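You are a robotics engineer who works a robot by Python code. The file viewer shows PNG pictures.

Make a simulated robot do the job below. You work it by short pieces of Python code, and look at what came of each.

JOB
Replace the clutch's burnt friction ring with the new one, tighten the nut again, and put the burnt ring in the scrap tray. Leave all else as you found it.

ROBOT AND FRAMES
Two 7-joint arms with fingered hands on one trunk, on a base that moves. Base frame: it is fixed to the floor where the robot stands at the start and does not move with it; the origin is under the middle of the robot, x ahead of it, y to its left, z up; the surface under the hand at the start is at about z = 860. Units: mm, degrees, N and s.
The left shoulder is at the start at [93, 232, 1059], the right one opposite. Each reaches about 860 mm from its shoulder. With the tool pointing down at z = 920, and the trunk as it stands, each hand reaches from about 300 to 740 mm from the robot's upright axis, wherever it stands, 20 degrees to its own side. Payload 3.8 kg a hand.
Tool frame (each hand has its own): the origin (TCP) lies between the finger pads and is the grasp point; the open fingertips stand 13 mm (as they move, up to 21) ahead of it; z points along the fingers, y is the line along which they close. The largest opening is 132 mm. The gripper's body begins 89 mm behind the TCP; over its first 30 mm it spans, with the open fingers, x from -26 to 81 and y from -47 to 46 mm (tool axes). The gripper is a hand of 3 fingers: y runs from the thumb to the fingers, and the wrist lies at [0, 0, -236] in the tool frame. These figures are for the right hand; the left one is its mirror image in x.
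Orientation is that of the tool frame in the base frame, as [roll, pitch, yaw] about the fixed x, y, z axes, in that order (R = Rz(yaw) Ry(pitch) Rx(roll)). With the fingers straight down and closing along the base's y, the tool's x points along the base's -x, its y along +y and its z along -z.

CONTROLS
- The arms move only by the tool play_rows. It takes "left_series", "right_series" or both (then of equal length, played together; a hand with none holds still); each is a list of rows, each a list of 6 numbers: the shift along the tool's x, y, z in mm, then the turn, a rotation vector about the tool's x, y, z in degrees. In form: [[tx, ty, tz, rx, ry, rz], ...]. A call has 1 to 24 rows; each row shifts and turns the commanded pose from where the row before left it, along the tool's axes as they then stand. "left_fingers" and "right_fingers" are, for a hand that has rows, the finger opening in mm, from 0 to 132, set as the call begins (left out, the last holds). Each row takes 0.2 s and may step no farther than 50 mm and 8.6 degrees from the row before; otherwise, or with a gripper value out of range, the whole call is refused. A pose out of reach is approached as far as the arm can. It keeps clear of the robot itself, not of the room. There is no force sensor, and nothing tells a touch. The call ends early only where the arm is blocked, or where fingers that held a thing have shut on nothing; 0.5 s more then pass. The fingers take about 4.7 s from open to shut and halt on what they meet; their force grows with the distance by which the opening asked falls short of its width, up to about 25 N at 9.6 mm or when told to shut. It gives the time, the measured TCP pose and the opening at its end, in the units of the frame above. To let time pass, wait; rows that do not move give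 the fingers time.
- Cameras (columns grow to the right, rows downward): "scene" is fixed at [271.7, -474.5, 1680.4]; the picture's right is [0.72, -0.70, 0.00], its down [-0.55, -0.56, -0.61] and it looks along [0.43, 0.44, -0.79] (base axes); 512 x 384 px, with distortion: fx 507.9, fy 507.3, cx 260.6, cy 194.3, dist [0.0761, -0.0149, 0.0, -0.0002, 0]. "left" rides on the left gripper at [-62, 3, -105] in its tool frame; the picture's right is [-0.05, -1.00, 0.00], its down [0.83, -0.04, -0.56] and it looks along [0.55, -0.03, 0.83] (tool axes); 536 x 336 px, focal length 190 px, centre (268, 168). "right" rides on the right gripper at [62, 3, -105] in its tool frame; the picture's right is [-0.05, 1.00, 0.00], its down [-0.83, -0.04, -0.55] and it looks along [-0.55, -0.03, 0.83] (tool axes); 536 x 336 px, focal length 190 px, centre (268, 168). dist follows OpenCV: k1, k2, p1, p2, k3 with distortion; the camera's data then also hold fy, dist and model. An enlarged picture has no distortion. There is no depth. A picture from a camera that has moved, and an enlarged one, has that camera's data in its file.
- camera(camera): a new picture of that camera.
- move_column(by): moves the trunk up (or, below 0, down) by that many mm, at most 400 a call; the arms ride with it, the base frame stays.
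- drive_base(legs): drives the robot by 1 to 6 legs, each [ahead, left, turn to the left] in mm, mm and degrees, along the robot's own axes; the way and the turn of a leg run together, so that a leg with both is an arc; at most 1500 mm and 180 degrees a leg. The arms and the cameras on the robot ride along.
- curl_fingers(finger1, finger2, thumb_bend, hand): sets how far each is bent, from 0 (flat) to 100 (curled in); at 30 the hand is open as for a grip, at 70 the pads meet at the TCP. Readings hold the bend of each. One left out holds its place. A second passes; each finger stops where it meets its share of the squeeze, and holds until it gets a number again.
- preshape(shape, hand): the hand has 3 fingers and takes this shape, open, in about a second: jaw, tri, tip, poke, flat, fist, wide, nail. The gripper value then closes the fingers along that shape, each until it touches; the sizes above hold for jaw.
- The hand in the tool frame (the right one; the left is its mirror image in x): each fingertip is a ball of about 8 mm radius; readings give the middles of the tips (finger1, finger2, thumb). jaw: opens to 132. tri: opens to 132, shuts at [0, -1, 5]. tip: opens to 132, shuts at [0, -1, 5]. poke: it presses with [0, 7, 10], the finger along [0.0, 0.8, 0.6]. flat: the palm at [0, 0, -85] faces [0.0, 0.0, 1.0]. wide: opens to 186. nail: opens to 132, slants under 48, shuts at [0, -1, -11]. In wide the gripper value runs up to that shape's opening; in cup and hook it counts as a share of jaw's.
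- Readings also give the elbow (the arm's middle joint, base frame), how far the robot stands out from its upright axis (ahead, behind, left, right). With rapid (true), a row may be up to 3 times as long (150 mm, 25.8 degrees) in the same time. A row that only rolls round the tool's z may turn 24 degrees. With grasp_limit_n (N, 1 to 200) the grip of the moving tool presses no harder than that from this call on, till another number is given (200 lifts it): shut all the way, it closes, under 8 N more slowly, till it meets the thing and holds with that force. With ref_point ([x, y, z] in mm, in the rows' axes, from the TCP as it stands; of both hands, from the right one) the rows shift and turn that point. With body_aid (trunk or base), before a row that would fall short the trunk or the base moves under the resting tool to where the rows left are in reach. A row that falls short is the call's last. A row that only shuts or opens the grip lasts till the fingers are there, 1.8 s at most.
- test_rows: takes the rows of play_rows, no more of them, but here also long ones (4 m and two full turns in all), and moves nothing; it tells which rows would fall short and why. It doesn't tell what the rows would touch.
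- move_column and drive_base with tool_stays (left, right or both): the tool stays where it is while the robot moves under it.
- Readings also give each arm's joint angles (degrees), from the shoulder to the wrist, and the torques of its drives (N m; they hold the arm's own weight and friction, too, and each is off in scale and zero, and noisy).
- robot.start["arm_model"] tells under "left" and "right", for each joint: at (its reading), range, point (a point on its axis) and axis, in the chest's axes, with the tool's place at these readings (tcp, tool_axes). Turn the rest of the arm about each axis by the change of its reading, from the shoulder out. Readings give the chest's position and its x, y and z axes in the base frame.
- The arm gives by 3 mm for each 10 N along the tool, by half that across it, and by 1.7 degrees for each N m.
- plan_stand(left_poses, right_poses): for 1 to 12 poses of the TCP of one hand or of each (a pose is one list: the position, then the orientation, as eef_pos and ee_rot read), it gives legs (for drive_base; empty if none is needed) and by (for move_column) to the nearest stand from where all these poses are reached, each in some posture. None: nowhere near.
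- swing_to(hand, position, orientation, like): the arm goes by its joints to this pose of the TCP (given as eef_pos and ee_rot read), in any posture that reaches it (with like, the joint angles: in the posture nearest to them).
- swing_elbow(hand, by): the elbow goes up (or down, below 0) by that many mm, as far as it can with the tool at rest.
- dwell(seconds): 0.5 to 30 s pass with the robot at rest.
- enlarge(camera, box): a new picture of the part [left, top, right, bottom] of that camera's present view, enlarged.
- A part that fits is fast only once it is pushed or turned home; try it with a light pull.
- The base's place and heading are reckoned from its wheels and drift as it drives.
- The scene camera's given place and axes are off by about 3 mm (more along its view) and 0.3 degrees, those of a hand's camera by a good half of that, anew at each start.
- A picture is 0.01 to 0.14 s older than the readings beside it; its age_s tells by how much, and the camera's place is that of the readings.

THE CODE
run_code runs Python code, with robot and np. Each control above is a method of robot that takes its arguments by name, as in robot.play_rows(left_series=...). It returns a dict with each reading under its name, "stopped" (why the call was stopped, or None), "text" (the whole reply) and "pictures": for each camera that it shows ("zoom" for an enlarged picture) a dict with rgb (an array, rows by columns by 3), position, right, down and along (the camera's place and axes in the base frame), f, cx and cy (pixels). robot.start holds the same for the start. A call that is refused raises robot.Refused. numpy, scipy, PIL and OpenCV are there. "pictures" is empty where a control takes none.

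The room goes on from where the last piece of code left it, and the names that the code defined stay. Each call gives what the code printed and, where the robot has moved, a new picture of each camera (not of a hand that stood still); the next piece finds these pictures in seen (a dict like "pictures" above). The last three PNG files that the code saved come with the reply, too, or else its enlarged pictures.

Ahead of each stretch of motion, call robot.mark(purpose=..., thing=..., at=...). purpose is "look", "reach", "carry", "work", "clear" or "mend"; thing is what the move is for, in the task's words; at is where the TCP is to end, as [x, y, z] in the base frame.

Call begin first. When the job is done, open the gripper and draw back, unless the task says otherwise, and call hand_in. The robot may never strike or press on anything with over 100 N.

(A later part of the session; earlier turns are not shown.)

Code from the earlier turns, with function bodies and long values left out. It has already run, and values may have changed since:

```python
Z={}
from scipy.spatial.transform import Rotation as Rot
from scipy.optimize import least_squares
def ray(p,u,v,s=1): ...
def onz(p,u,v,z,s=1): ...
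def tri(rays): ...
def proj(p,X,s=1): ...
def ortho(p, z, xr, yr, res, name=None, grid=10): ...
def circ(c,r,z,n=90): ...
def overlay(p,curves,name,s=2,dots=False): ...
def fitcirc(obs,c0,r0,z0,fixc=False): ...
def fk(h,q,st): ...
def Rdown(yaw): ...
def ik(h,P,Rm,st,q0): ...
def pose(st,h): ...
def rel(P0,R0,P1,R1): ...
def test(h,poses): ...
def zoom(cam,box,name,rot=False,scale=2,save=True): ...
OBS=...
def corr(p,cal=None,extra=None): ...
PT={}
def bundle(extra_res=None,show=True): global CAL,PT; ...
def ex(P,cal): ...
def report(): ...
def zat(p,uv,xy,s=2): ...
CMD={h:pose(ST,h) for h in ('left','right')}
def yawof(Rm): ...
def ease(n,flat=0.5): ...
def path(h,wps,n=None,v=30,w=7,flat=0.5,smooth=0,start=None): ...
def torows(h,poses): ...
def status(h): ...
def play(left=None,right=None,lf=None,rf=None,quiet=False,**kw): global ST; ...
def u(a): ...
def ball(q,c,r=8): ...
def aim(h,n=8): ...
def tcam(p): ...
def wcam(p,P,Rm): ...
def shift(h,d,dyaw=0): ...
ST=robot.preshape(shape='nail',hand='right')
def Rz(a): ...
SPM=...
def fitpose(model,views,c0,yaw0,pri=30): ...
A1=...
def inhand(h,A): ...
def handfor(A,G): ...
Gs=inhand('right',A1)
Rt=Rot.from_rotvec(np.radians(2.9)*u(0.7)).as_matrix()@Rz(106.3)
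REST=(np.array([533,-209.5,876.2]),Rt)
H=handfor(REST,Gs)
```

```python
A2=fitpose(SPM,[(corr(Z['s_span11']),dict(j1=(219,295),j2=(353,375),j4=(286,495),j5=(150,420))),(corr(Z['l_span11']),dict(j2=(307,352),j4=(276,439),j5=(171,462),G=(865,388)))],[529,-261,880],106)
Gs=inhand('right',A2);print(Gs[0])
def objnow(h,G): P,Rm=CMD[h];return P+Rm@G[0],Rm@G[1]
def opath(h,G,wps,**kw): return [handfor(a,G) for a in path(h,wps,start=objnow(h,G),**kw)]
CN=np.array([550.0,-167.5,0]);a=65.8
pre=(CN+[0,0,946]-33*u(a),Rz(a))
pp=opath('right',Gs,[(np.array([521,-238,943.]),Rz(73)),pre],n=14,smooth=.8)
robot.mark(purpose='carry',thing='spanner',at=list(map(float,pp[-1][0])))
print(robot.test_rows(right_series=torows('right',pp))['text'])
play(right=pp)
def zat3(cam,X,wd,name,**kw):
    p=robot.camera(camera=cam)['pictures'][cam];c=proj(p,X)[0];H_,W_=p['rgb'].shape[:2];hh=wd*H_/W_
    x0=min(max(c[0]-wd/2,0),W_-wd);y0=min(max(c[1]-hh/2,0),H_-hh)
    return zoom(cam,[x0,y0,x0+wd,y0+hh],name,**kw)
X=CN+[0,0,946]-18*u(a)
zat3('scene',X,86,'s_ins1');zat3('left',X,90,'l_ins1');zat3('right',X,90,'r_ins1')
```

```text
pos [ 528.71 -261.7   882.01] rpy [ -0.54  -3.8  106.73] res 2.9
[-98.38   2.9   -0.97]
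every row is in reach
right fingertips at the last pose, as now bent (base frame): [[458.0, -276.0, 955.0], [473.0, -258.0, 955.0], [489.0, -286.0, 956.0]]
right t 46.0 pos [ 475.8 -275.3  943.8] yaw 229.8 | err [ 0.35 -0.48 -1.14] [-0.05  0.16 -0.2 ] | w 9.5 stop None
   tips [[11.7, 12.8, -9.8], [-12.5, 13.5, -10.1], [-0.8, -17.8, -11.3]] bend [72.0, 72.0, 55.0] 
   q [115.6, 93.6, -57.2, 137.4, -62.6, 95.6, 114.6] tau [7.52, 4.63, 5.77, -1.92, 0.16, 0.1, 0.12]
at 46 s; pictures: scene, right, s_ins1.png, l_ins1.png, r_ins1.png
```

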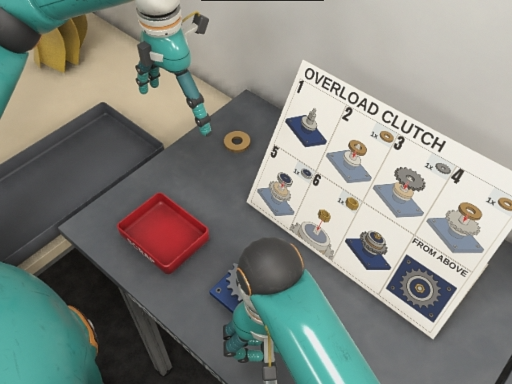

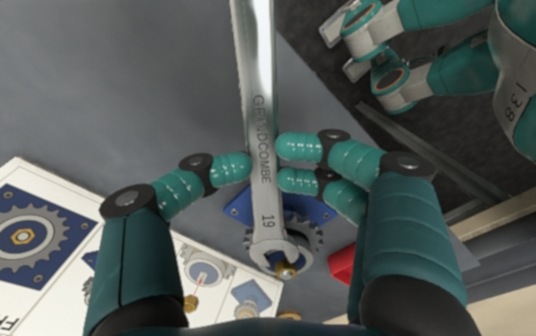

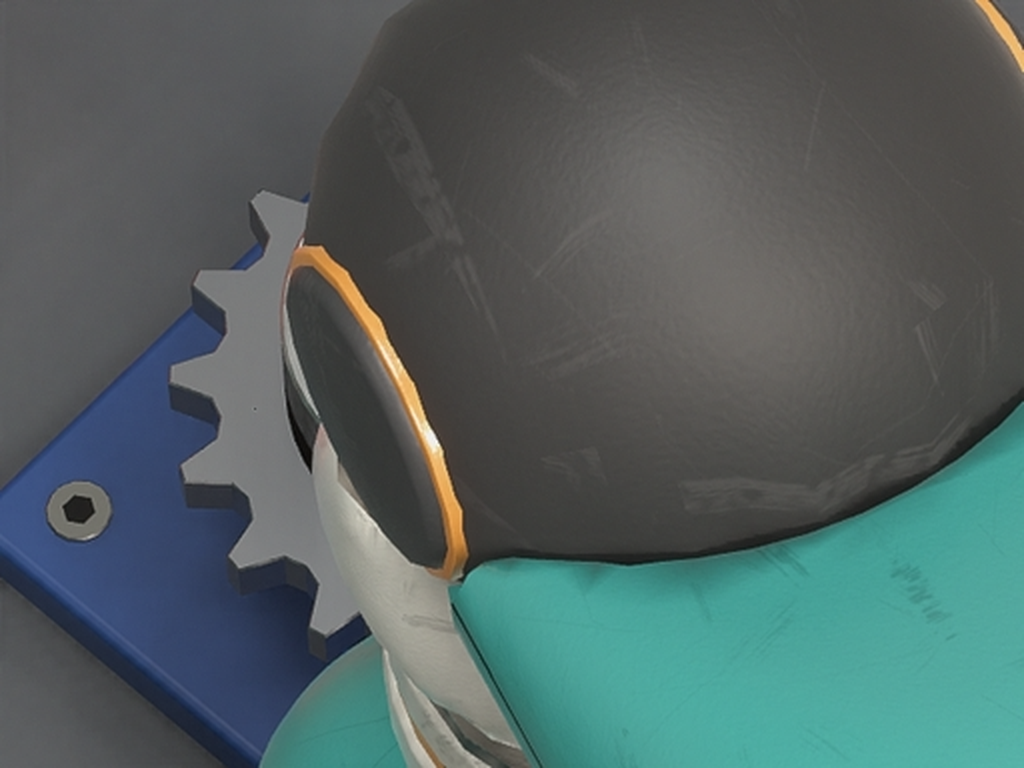

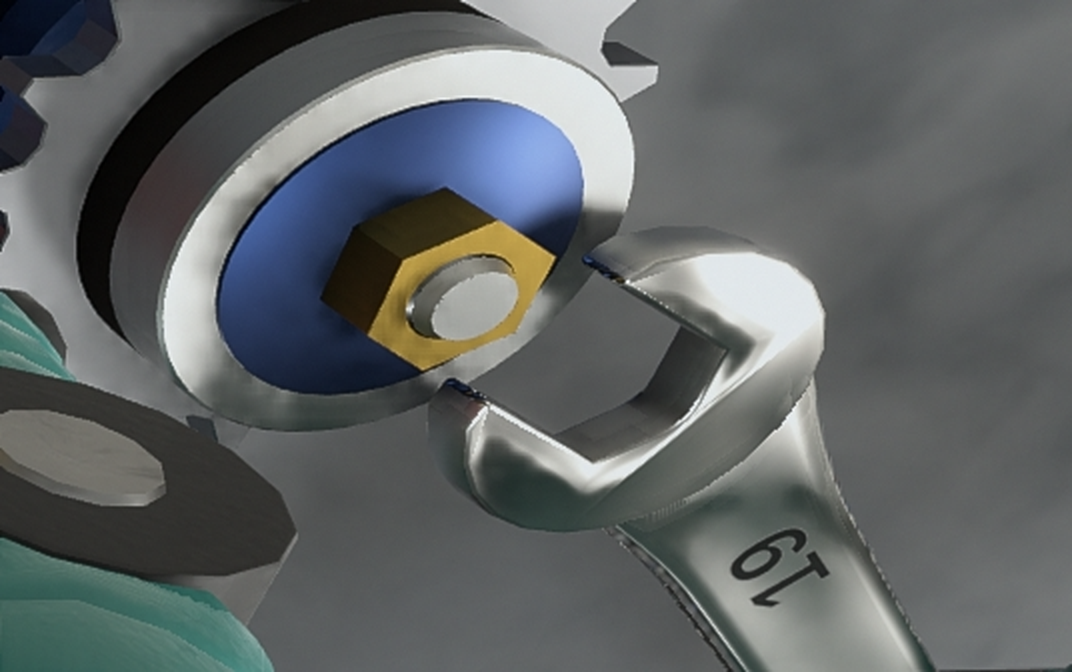

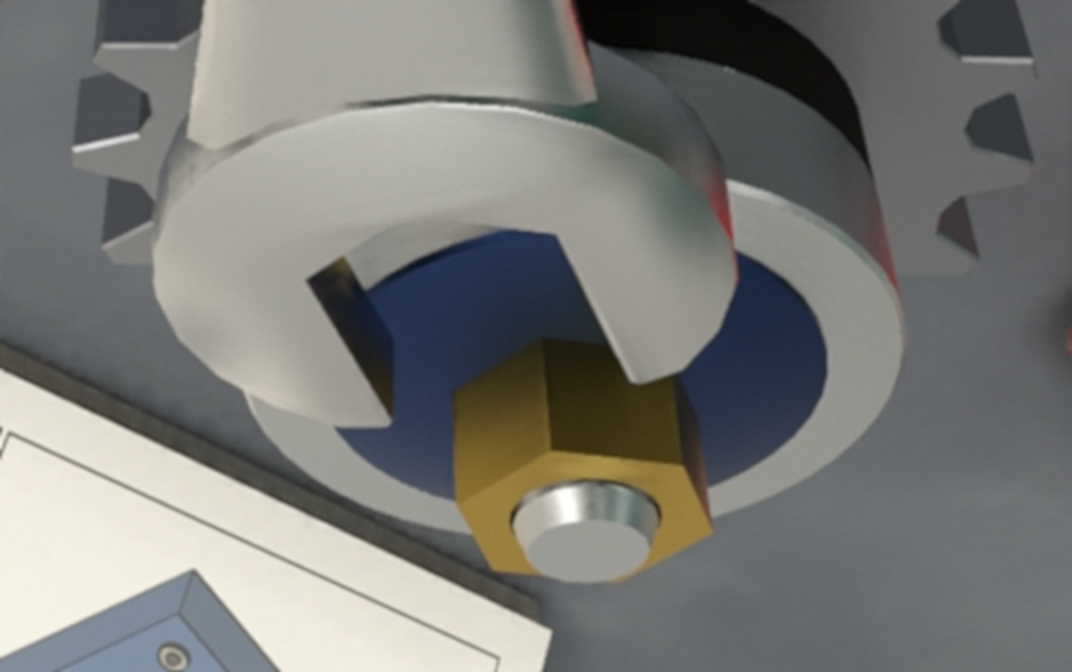

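```python
def nutpts(ang,ztop=949.8,hh=9.5,c=None):
    c=CN if c is None else c
    W={'T':CN+[0,0,952.3]}
    for i in range(6):
        W['n%d'%i]=c+10.97*u(ang+60*i)+[0,0,ztop];W['b%d'%i]=W['n%d'%i]-[0,0,hh]
    for k in 'ABCD': W[k]=PT[k]+np.r_[CN[:2]-PT['T'][:2],0]
    return W
def anchor(q,o,W,sig=0.8):
    def f(x):
        qq=dict(q);qq['position']=q['position']+x
        return np.r_[(proj(qq,[W[k] for k in o],2)-np.array(list(o.values()))).ravel()/2,x/sig]
    s=least_squares(f,np.zeros(3));qq=dict(q);qq['position']=q['position']+s.x;print('anchor',s.x,np.round(s.fun[:-3]*2,0));return qq
W=nutpts(5.8)
oL=dict(n0=(498,220),n1=(401,260),n2=(368,335),n3=(423,370),n4=(516,332),n5=(557,257),b0=(446,186),b1=(354,226),b2=(320,299),T=(476,305))
oR=dict(n4=(550,450),n5=(458,503),n3=(684,465),n2=(712,532),n0=(494,569),b4=(543,339),b5=(455,393),T=(587,551))
qL=anchor(corr(Z['l_ins1']),oL,W);qR=anchor(wcam(Z['r_ins1'],*CMD['right']),oR,W)
NUT={k:v-CN-[0,0,949.8] for k,v in nutpts(0).items()}
fitpose(NUT,[(qL,oL),(qR,oR)],CN+[0,0,949.8],5.8,pri=.01)
SPM.update(j1=(15.3,-10.2,3.5),j5=(15.3,10.2,3.5),j1b=(15.3,-10.2,-3.5),j5b=(15.3,10.2,-3.5),j2b=(-5.6,-9.75,-3.5))
qG=dict(wcam(Z['r_fing11'],*CMD['right']));
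A3=fitpose(SPM,[(qL,dict(j1=(623,282),j1b=(583,260),j2=(728,349),j4=(593,462),j4b=(555,435),j5=(486,402),j5b=(452,379),j2b=(683,326))),(qR,dict(j1=(390,423),j2=(308,279),j4=(557,235),j5=(632,380)))],pre[0],65.8,pri=.5)
print('nut in spanner frame',Rz(-65.8)@(CN+[0,0,945.1]-A3[0]))
```

```text
anchor [-0.24 -0.17 -0.01] [-0. -0.  2.  1.  0.  1.  2. -1.  1. -2. -2. -1. -1.  0. -1.  1.  0.  1. -2.  1.]
anchor [-0.92 -0.24 -0.92] [-0.  1. -1.  3. -2. -1.  3. -2.  3.  1. -2. -1. -2.  0.  2. -2.]
pos [ 550.01 -167.49  949.82] rpy [0.   0.   4.93] res 3.4
pos [ 537.21 -198.15  945.83] rpy [ 1.32  0.48 65.84] res 5.9
nut in spanner frame [33.2   0.9  -0.73]
at 46 s; pictures: none, as the robot has not moved
```

```python
Gs=inhand('right',(A3[0],Rot.from_euler('xyz',[0.7,0.2,65.8],degrees=True).as_matrix()))
a=65.4;ZS=945.5
robot.mark(purpose='work',thing='nut',at=list(map(float,handfor((CN+[0,0,ZS]-1.2*u(a),Rz(a)),Gs)[0])))
play(right=opath('right',Gs,[(CN+[0,0,ZS]-26*u(a),Rz(a)),(CN+[0,0,ZS]-14*u(a),Rz(a))],n=7))
X=CN+[0,0,946]-10*u(a)
zat3('left',X,90,'l_ins2');zat3('right',X,90,'r_ins2')
```

```text
right t 47.7 pos [ 482.1 -255.9  942.9] yaw 229.7 | err [ 0.2   0.58 -1.08] [0.19 0.11 0.1 ] | w 9.2 stop None
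   tips [[11.7, 12.8, -9.8], [-12.5, 13.5, -10.1], [-0.8, -17.8, -11.3]] bend [72.0, 72.0, 55.0] 
   q [116.5, 88.8, -57.5, 136.6, -64.0, 95.9, 118.7] tau [8.55, 3.51, 5.29, -1.59, 0.17, -0.03, 0.12]
at 48 s; pictures: scene, right, l_ins2.png, r_ins2.png
```

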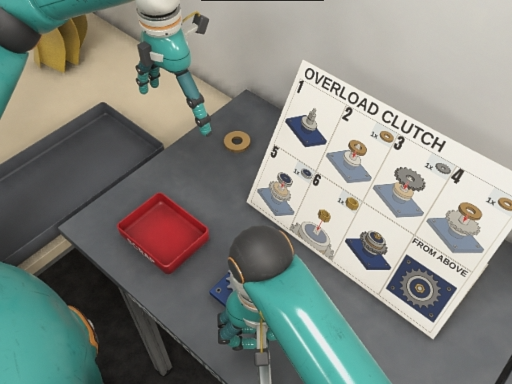

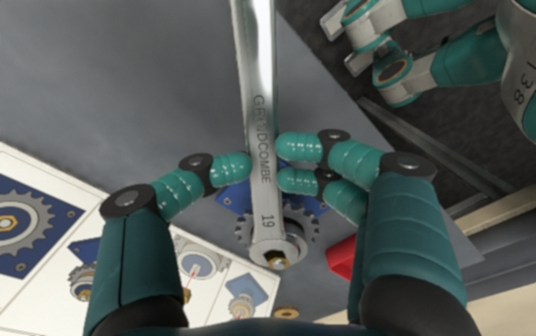

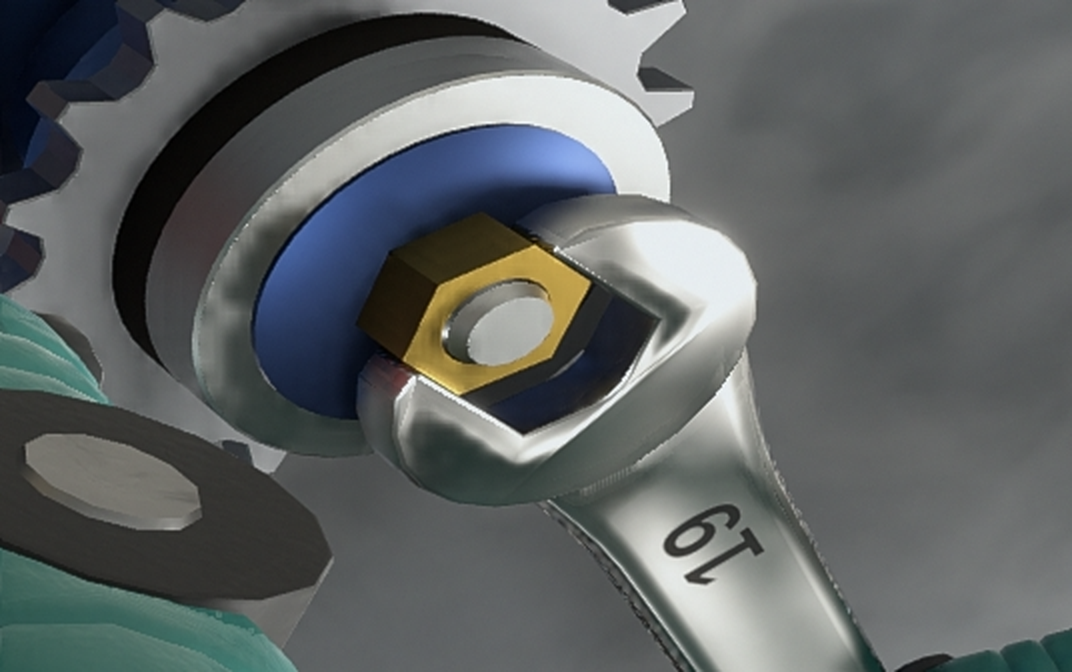

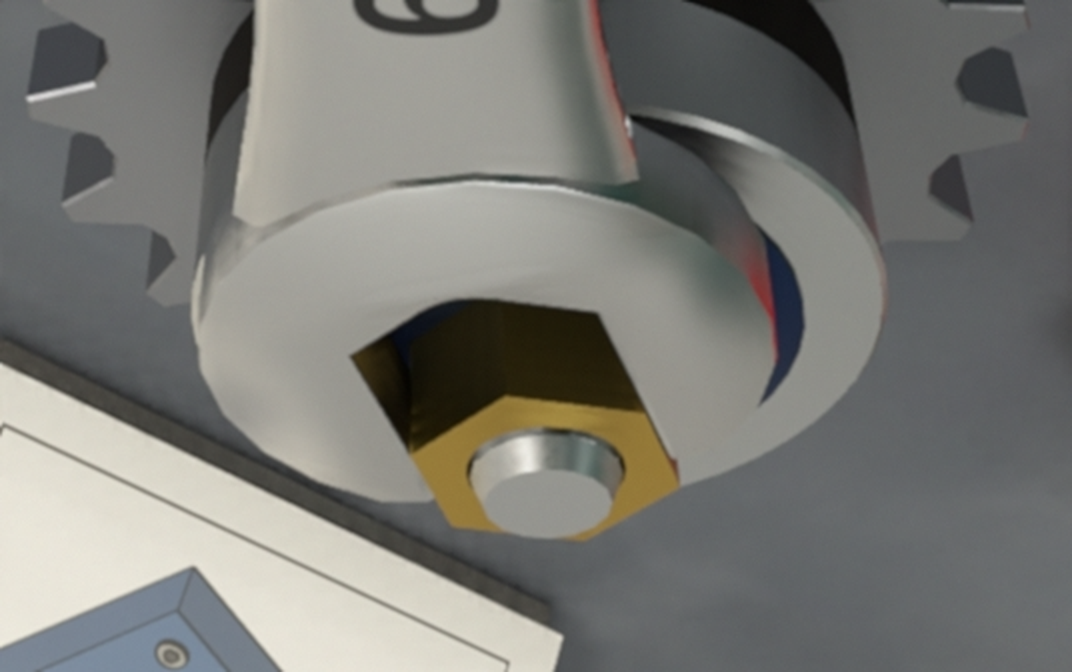

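```python
def arc(h,c,ang,n,dz=0,start=None,flat=.5):
    P,Rm=start or CMD[h];c=np.array([c[0],c[1],0.])
    return [(c+Rz(ang*s)@(P-c)+[0,0,dz*s],Rz(ang*s)@Rm) for s in ease(n,flat)]
def wrench(h,st,tau0):
    q=np.array(st[h+'_joint angles']);p0,r0,_=fk(h,q,st);J=[]
    for i in range(7):
        qq=q.copy();qq[i]+=.01;p,r,_=fk(h,qq,st);J.append(np.r_[(p-p0)/1000,Rot.from_matrix(r@r0.T).as_rotvec()]/np.radians(.01))
    J=np.array(J);w=1/np.array([.3,.3,.3,.2,.06,.06,.04])
    return np.linalg.lstsq(J*w[:,None],(np.array(st[h+'_joint torques'])-tau0)*w,rcond=None)[0]
tau0=np.array(ST['right_joint torques'])
p1=opath('right',Gs,[(CN+[0,0,ZS]-1.3*u(a),Rz(a))],n=5)
play(right=p1+arc('right',CN,6,5,start=p1[-1]))
print('force',wrench('right',ST,tau0))
X=CN+[0,0,946]
zat3('left',X,90,'l_t1');zat3('right',X,90,'r_t1');zoom('right',[160,110,380,290],'r_fing12')
```

```text
right t 50.0 pos [ 494.6 -251.6  944.9] yaw 235.3 | err [-1.02 -0.53  0.92] [ 0.1   0.18 -0.3 ] | w 9.2 stop None
   tips [[11.7, 12.8, -9.8], [-12.5, 13.5, -10.1], [-0.8, -17.8, -11.3]] bend [72.0, 72.0, 55.0] 
   q [115.9, 86.5, -57.3, 133.9, -65.1, 97.0, 112.8] tau [8.84, 3.44, 6.49, -1.99, -0.2, -0.46, -0.07]
force [ 1.13 -0.18  1.    0.39 -0.21  0.19]
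at 50 s; pictures: scene, right, l_t1.png, r_t1.png, r_fing12.png
```

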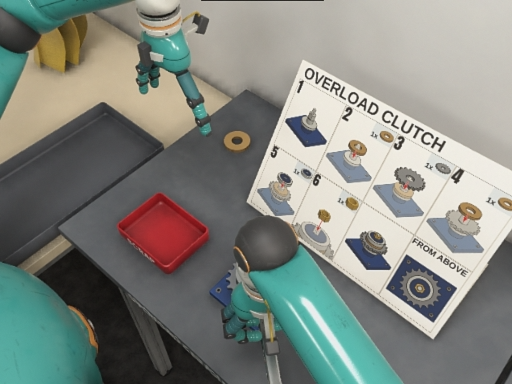

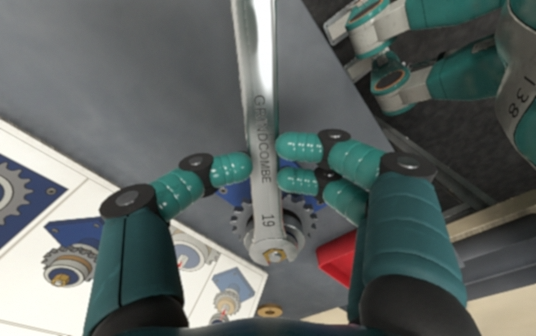

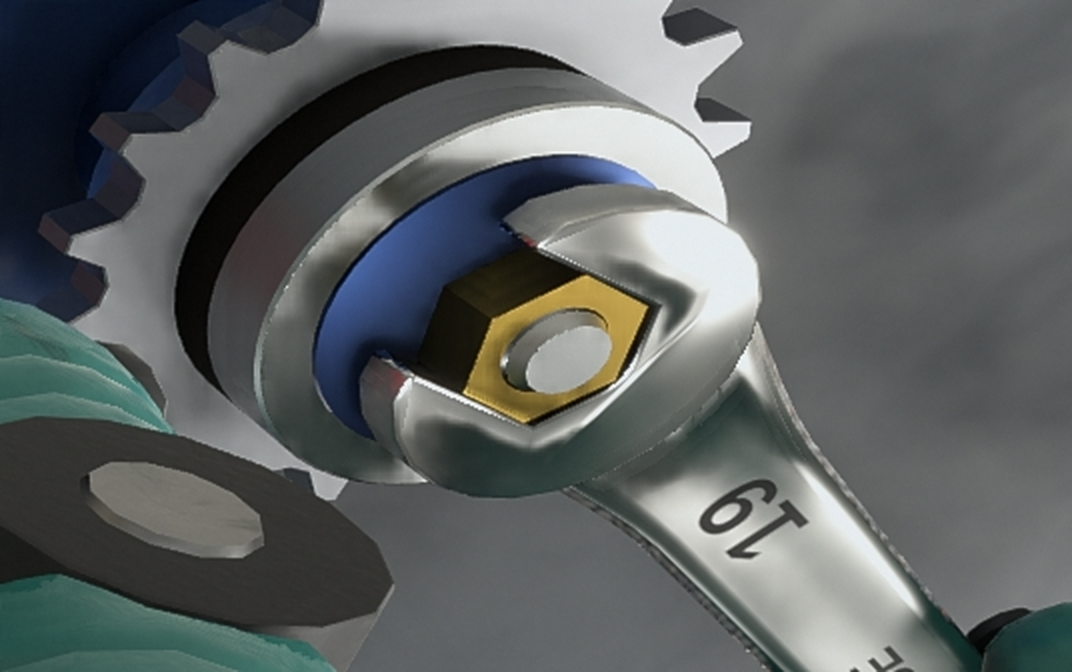

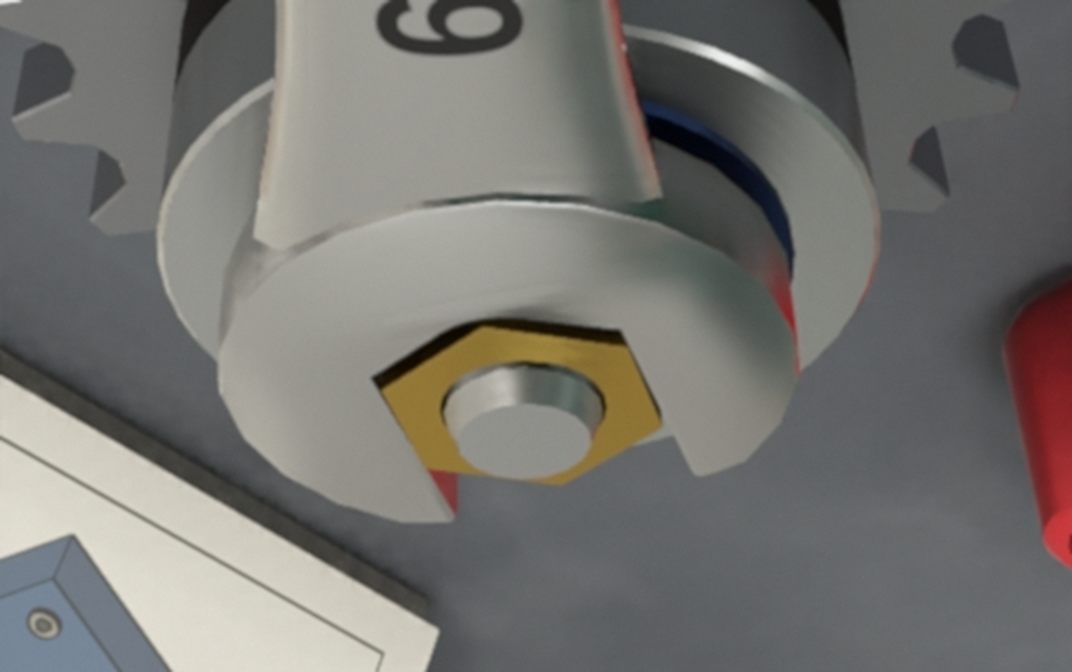

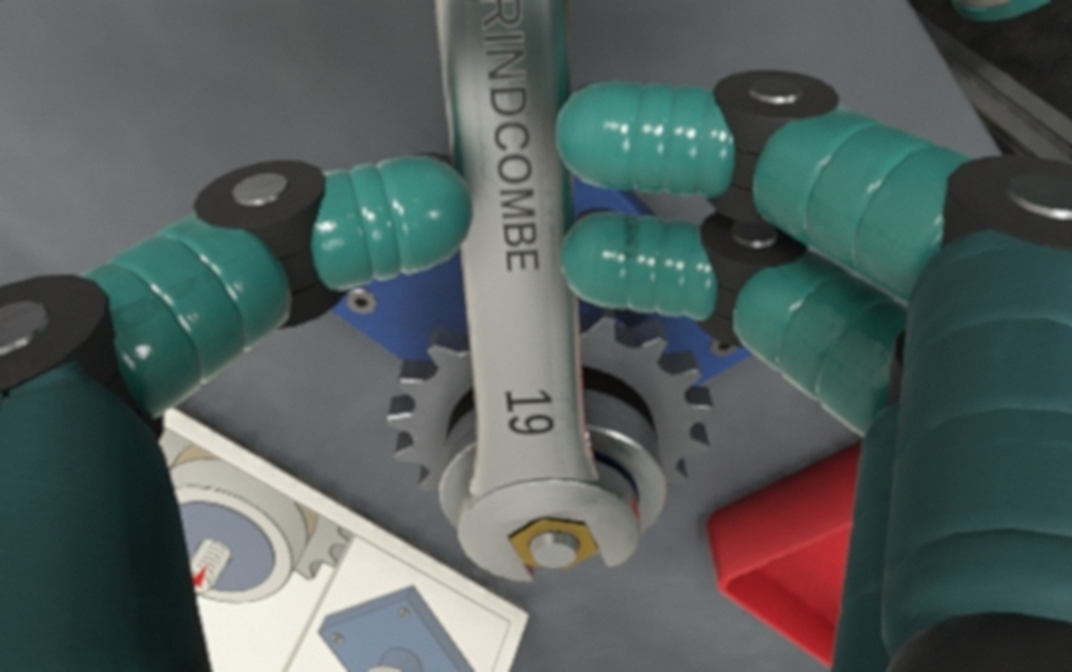

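```python
play(right=arc('right',CN,8,6))
print('force',wrench('right',ST,tau0))
zat3('left',X,90,'l_t2');zat3('right',X,90,'r_t2');zoom('right',[160,110,380,290],'r_fing13')
```

```text
right t 51.6 pos [ 508.  -259.4  943.9] yaw 243.8 | err [ 0.22 -1.57 -0.08] [-0.15 -0.03  0.19] | w 9.1 stop None
   tips [[11.7, 12.8, -9.8], [-12.5, 13.5, -10.1], [-0.8, -17.8, -11.3]] bend [72.0, 72.0, 55.0] 
   q [114.3, 86.8, -56.5, 131.8, -66.5, 97.9, 101.8] tau [8.71, 4.35, 5.74, -1.65, 0.14, -0.04, -0.03]
force [-1.11 -3.55  0.65  0.83 -0.31  0.16]
at 52 s; pictures: scene, right, l_t2.png, r_t2.png, r_fing13.png
```

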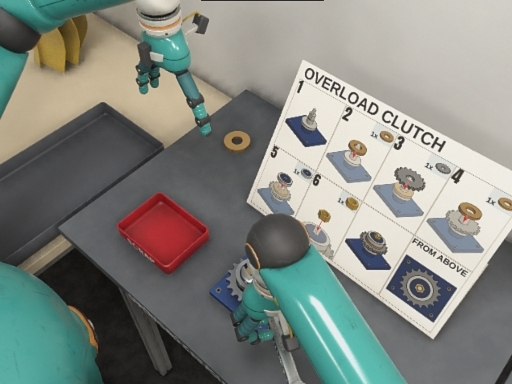

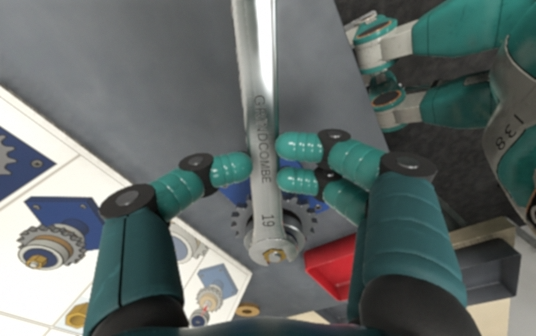

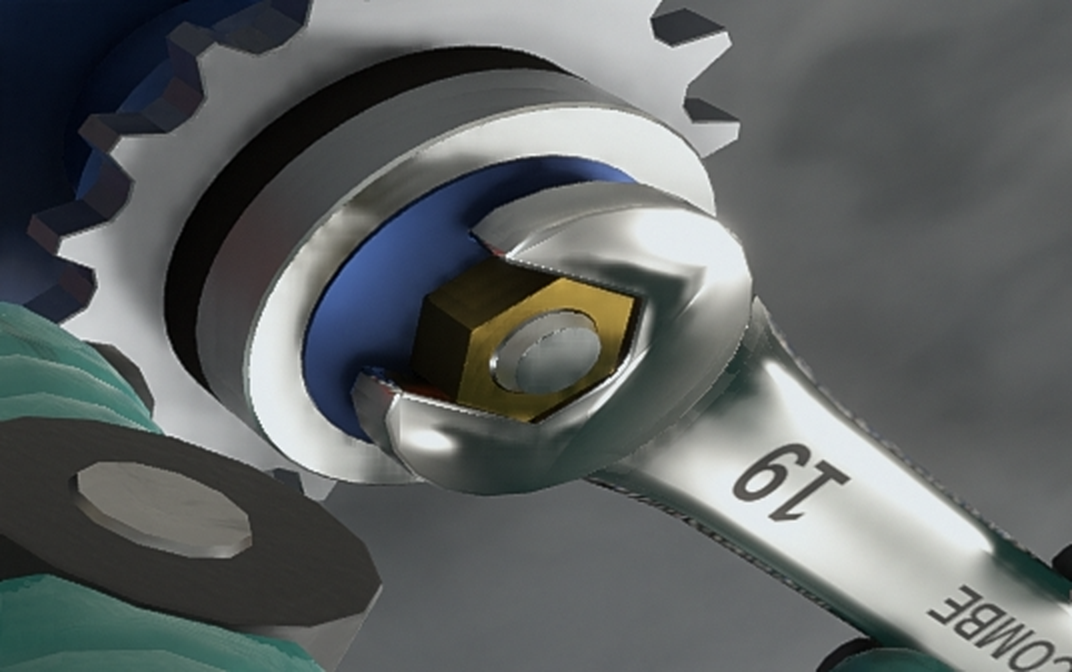

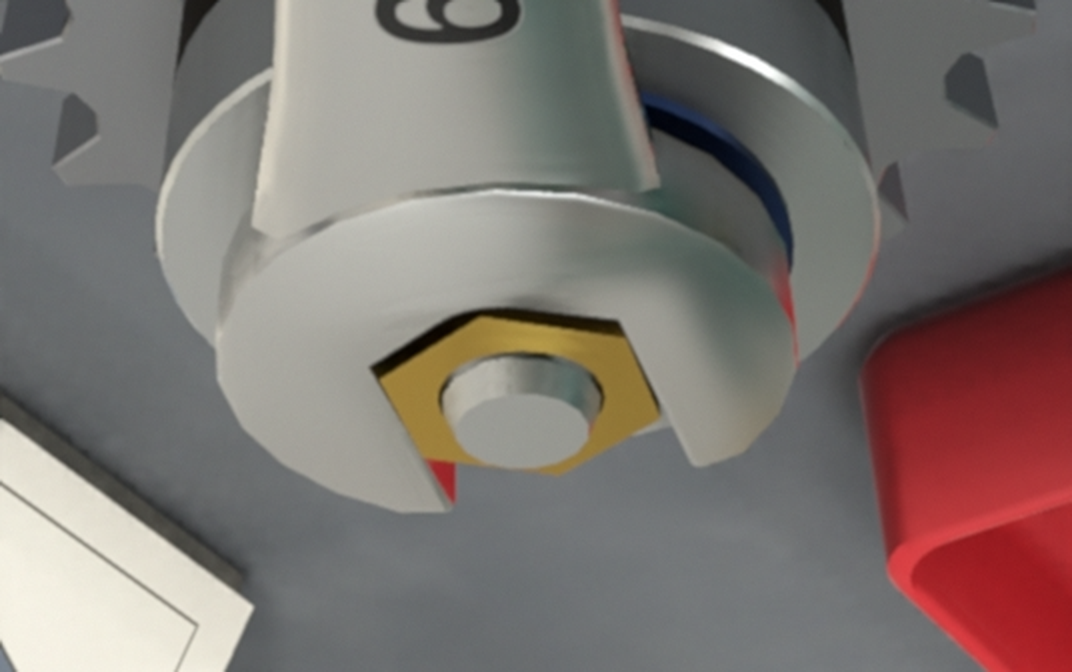

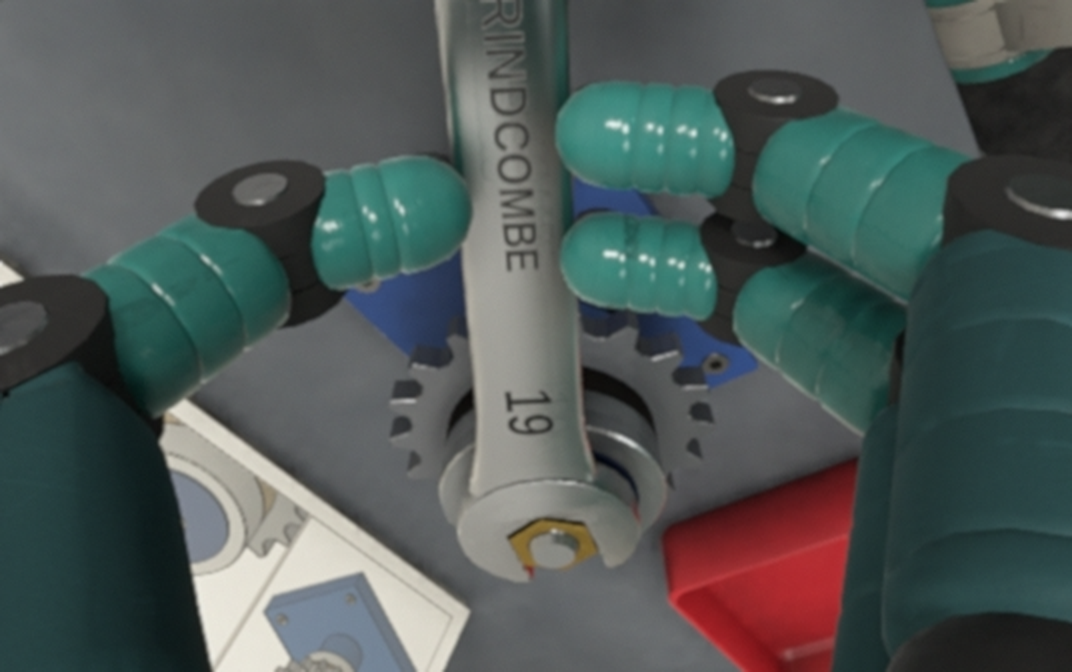

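```python
play(right=arc('right',CN,50,14,dz=0.3,flat=.6))
print('force',wrench('right',ST,tau0))
zat3('left',X,90,'l_t3');zat3('right',X,90,'r_t3');zat3('scene',X,86,'s_t3')
```

```text
right t 54.7 pos [ 592.8 -260.4  946. ] yaw 293.5 | err [ 0.74 -2.5   1.72] [-0.06  0.09 -0.1 ] | w 8.7 stop None
   tips [[11.7, 12.8, -9.8], [-12.5, 13.5, -10.1], [-0.8, -17.8, -11.3]] bend [72.0, 72.0, 55.0] 
   q [110.7, 77.8, -55.8, 113.8, -74.4, 102.8, 41.6] tau [10.84, 4.66, 7.06, -0.27, 1.05, -0.3, -0.17]
force [-8.62 -2.94  4.32  1.27 -1.4   0.28]
at 55 s; pictures: scene, right, l_t3.png, r_t3.png, s_t3.png
```

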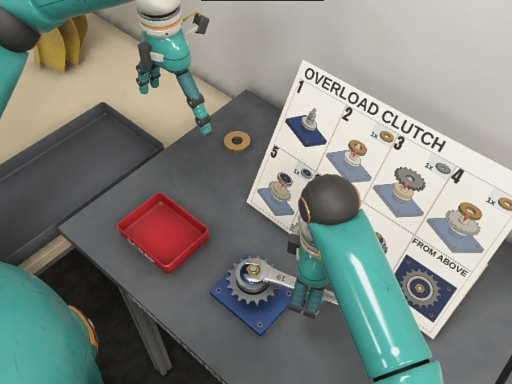

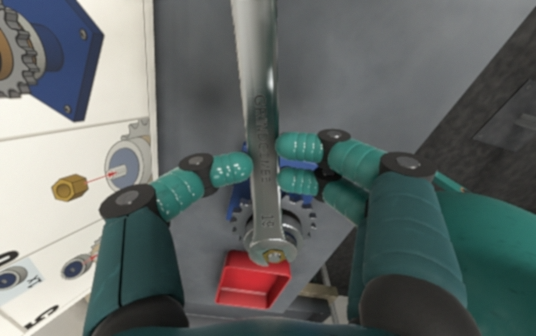

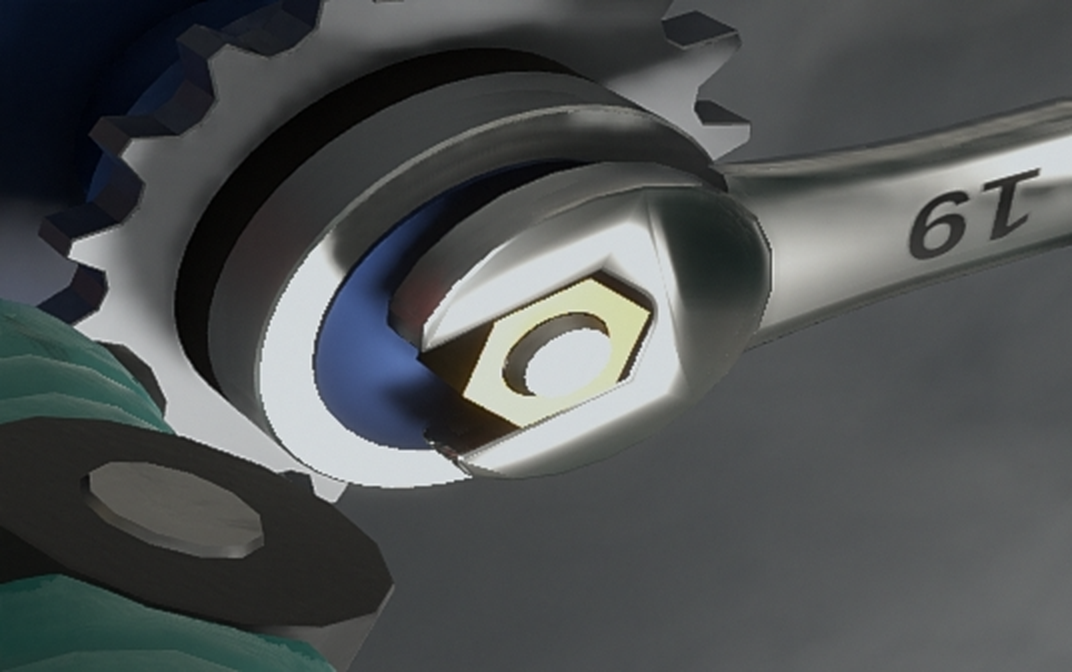

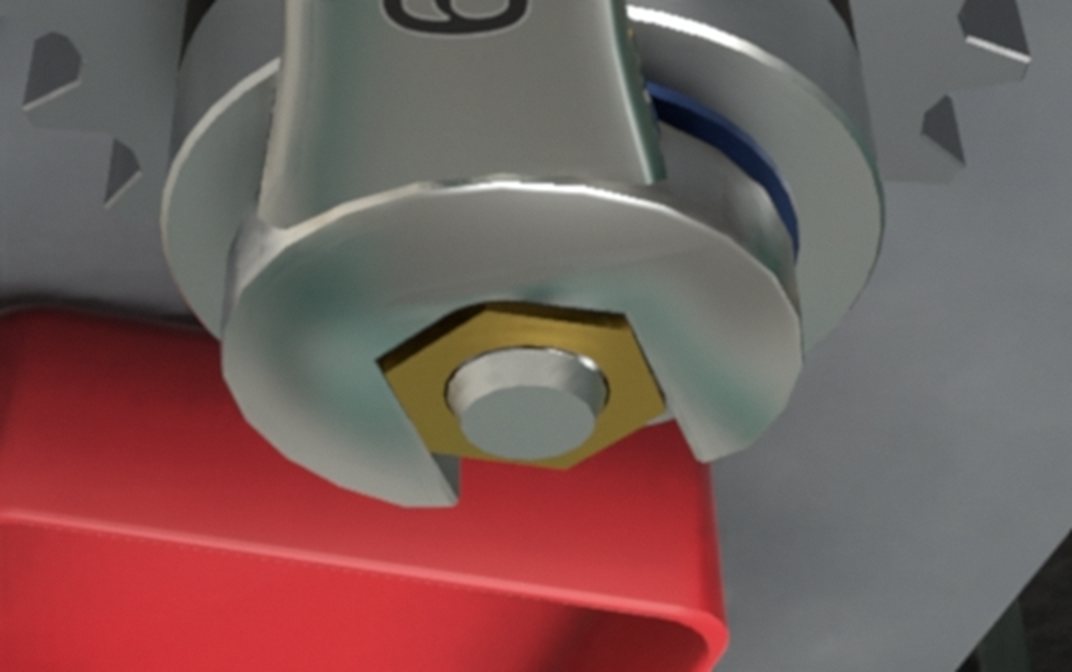

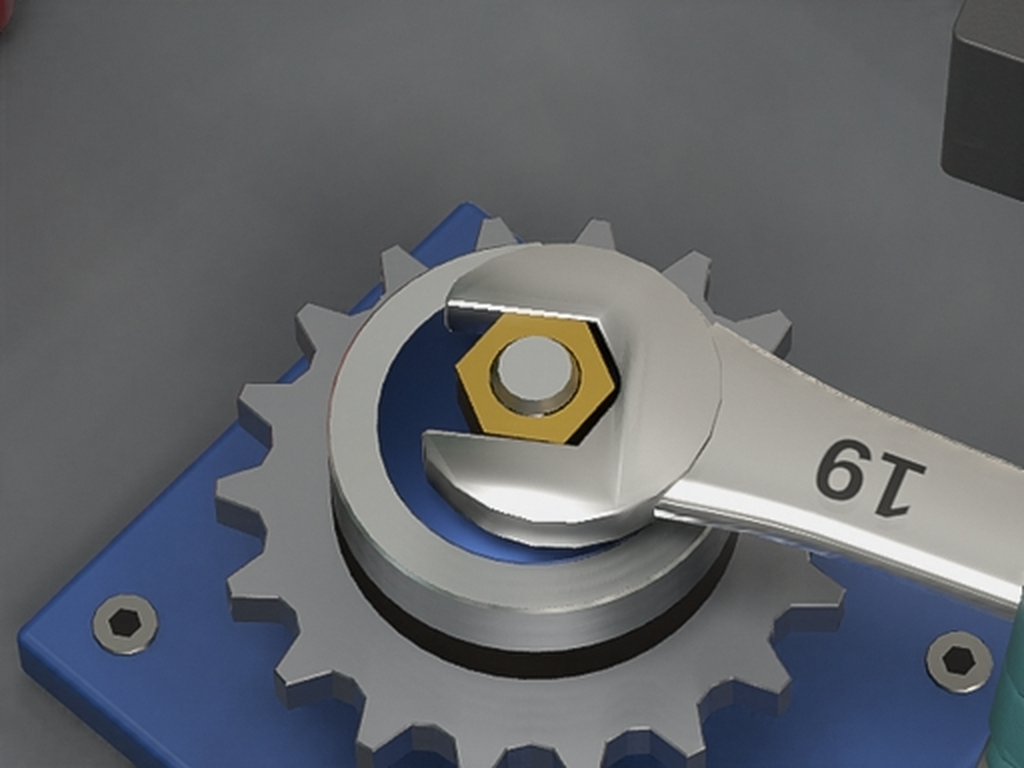

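```python
q=corr(Z['s_t3']);An=fitpose(NUT,[(q,dict(n2=(456,367),n5=(614,384),n0=(586,322),n4=(565,443)))],CN+[0,0,950],5.8,pri=.01)
S_=objnow('right',Gs);aj=yawof(S_[1]);print(S_[0],aj)
out1=(S_[0]+[0.6,0.3,0]-4*u(aj-2),Rz(-2)@S_[1]);out2=(S_[0]+[0.6,0.3,0.5]-30*u(aj-2),Rz(-2)@S_[1])
park=(np.array([548,-305,967.]),Rz(104))
pr=opath('right',Gs,[out1,out2],n=6,flat=.3)
pr+=[handfor(x,Gs) for x in path('right',[park],start=out2,n=10)]
pl=path('left',[(CN+[0,12,1025],Rdown(70)),(CN+[0,0,978],Rdown(65.8))],n=22,flat=.65,smooth=1.2,v=24)
print(robot.test_rows(left_series=torows('left',pl),right_series=torows('right',pr+[pr[-1]]*6))['text'])
robot.mark(purpose='reach',thing='nut',at=[550,-167.5,953])
play(left=pl,right=pr,lf=27)
zat3('left',CN+[0,0,950],140,'l_n1');zat3('right',CN+[0,0,955],90,'r_n1');zat3('scene',CN+[0,0,950],86,'s_n1')
```

```text
pos [ 549.95 -167.85  951.38] rpy [-0.   -0.    7.89] res 2.5
[ 550.83 -168.5   945.8 ] 129.4
every row is in reach
left fingertips at the last pose, as now bent (base frame): [[613.0, -209.0, 973.0], [623.0, -187.0, 973.0], [482.0, -137.0, 973.0]]
right fingertips at the last pose, as now bent (base frame): [[533.0, -415.0, 976.0], [534.0, -391.0, 976.0], [563.0, -404.0, 977.0]]
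left t 59.4 pos [ 549.5 -166.3  976.7] yaw 65.9 | err [-0.5  1.2 -1.3] [ 0.05 -0.13  0.1 ] | w 27.8 stop None
   tips [[-11.4, 21.0, 5.1], [11.5, 20.6, 5.3], [0.3, -22.0, 4.4]] bend [62.0, 62.0, 61.0] 
   q [138.1, 23.8, -70.8, 82.2, -72.3, 97.9, -113.5] tau [17.6, 7.51, 4.11, -1.63, 0.15, -0.24, 0.22]
right t 59.4 pos [ 546.3 -402.4  965.4] yaw 268.1 | err [-0.6   1.04 -0.08] [-0.12  0.01 -0.11] | w 8.1 stop None
   tips [[12.0, 14.0, -8.6], [-11.1, 13.4, -9.0], [0.2, -15.3, -11.3]] bend [71.0, 71.0, 55.0] 
   q [103.2, 105.4, -52.5, 116.8, -67.9, 100.0, 44.0] tau [7.3, 6.98, 7.02, -1.54, -0.01, 0.04, 0.22]
at 59 s; pictures: scene, right, left, l_n1.png, r_n1.png, s_n1.png
```

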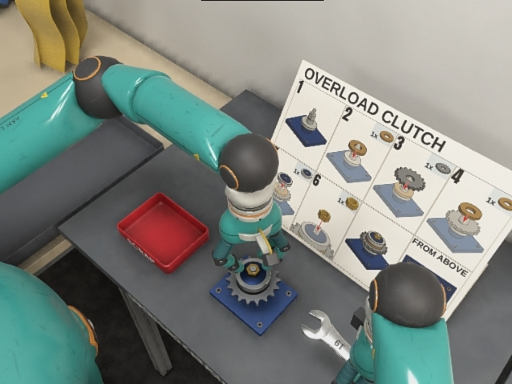

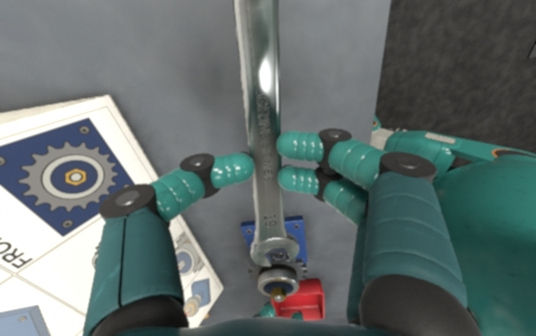

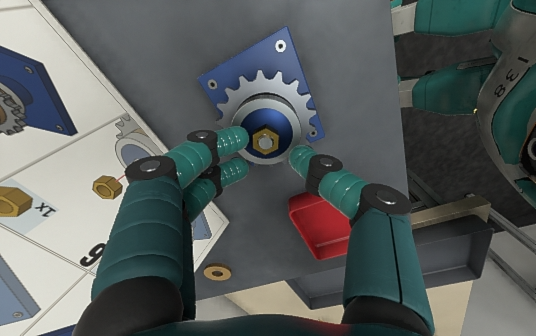

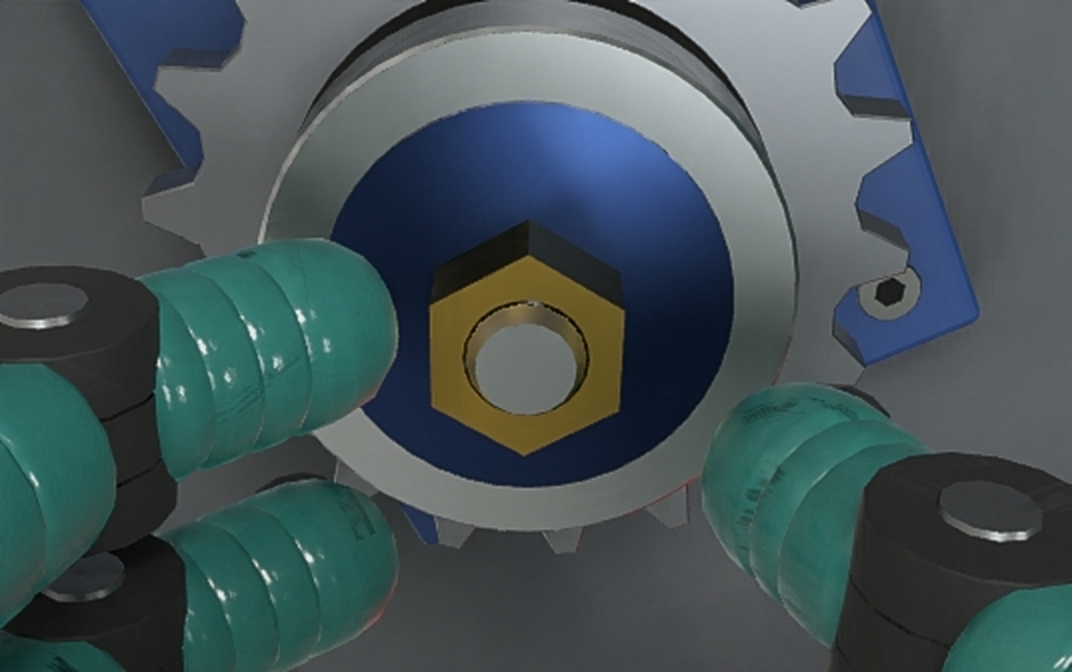

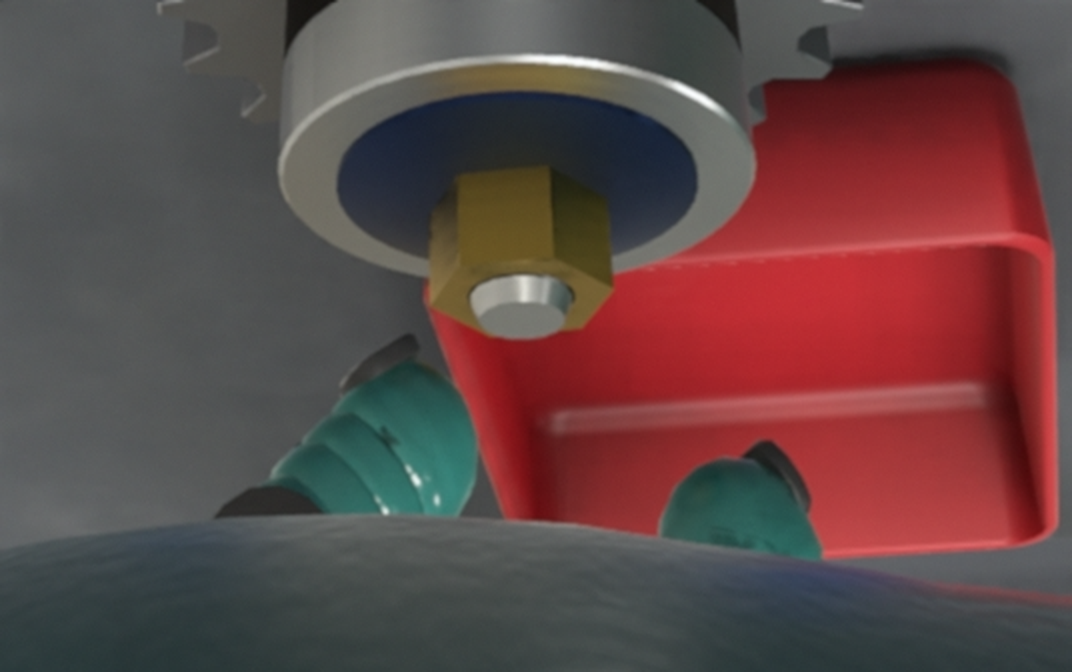

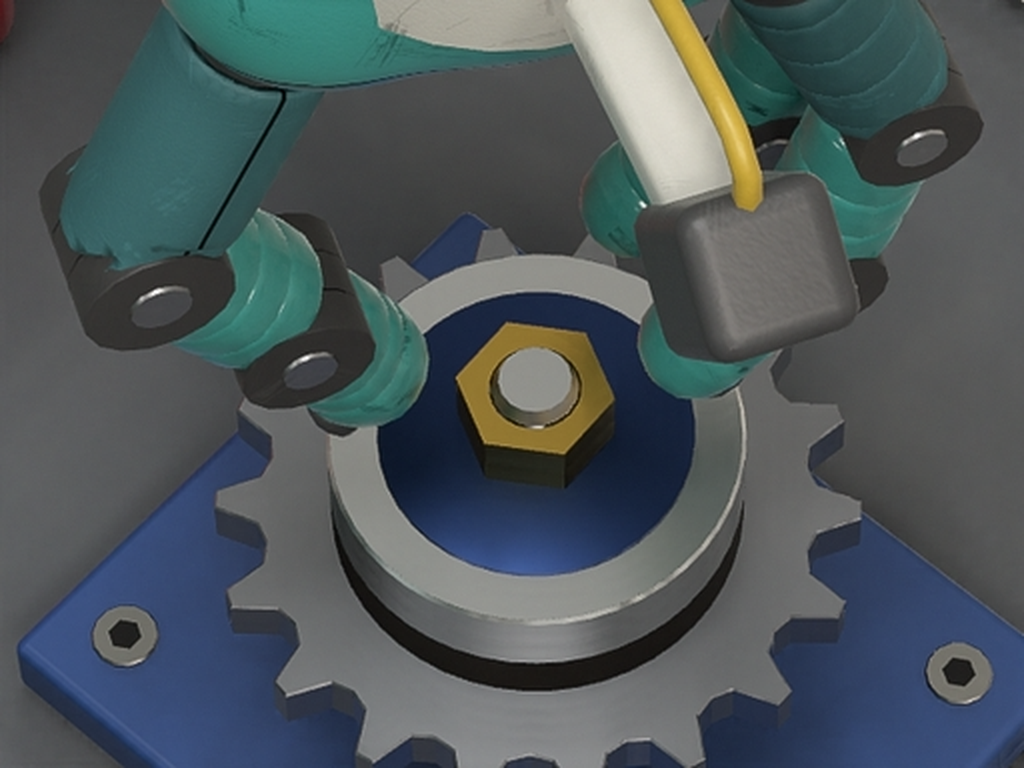

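```python
zoom('right',[160,110,380,290],'r_fing14')
q=tcam(Z['l_n1'])
tips=np.array(ST['left_fingertips'])
overlay(q,[ball(q,t,r) for t,r in zip(tips,(7.6,7.6,8.7))],'ov',dots=True)
P,Rm=CMD['left'];qw=wcam(Z['l_n1'],P,Rm)
o=dict(n4=(529,254),n3=(625,309),n2=(620,408),n1=(523,457),n0=(431,406),n5=(429,304))
fitpose(NUT,[(qw,o)],CN+[0,0,950],7,pri=.01)
print(onz(qw,525.5,368.5,952.3,2),onz(qw,890,291,871.7,2),W['A'])
fitpose(NUT,[(corr(Z['s_n1']),dict(n0=(585,333),n1=(505,321),n2=(455,380),n3=(485,446),n4=(565,455),n5=(615,398)))],CN+[0,0,950],7,pri=.01)
print(aim('left').mean(0))
```

```text
pos [ 552.37 -167.93  954.3 ] rpy [-0.   -0.    7.38] res 2.2
[ 553.23 -166.04  952.3 ] [ 510.45 -121.42  871.7 ] [ 508.03 -122.56  871.66]
pos [ 546.85 -171.17  959.29] rpy [ 0.   -0.    8.31] res 2.3
[ 550.24 -167.69  977.77]
at 59 s; pictures: scene, r_fing14.png, ov.png
```

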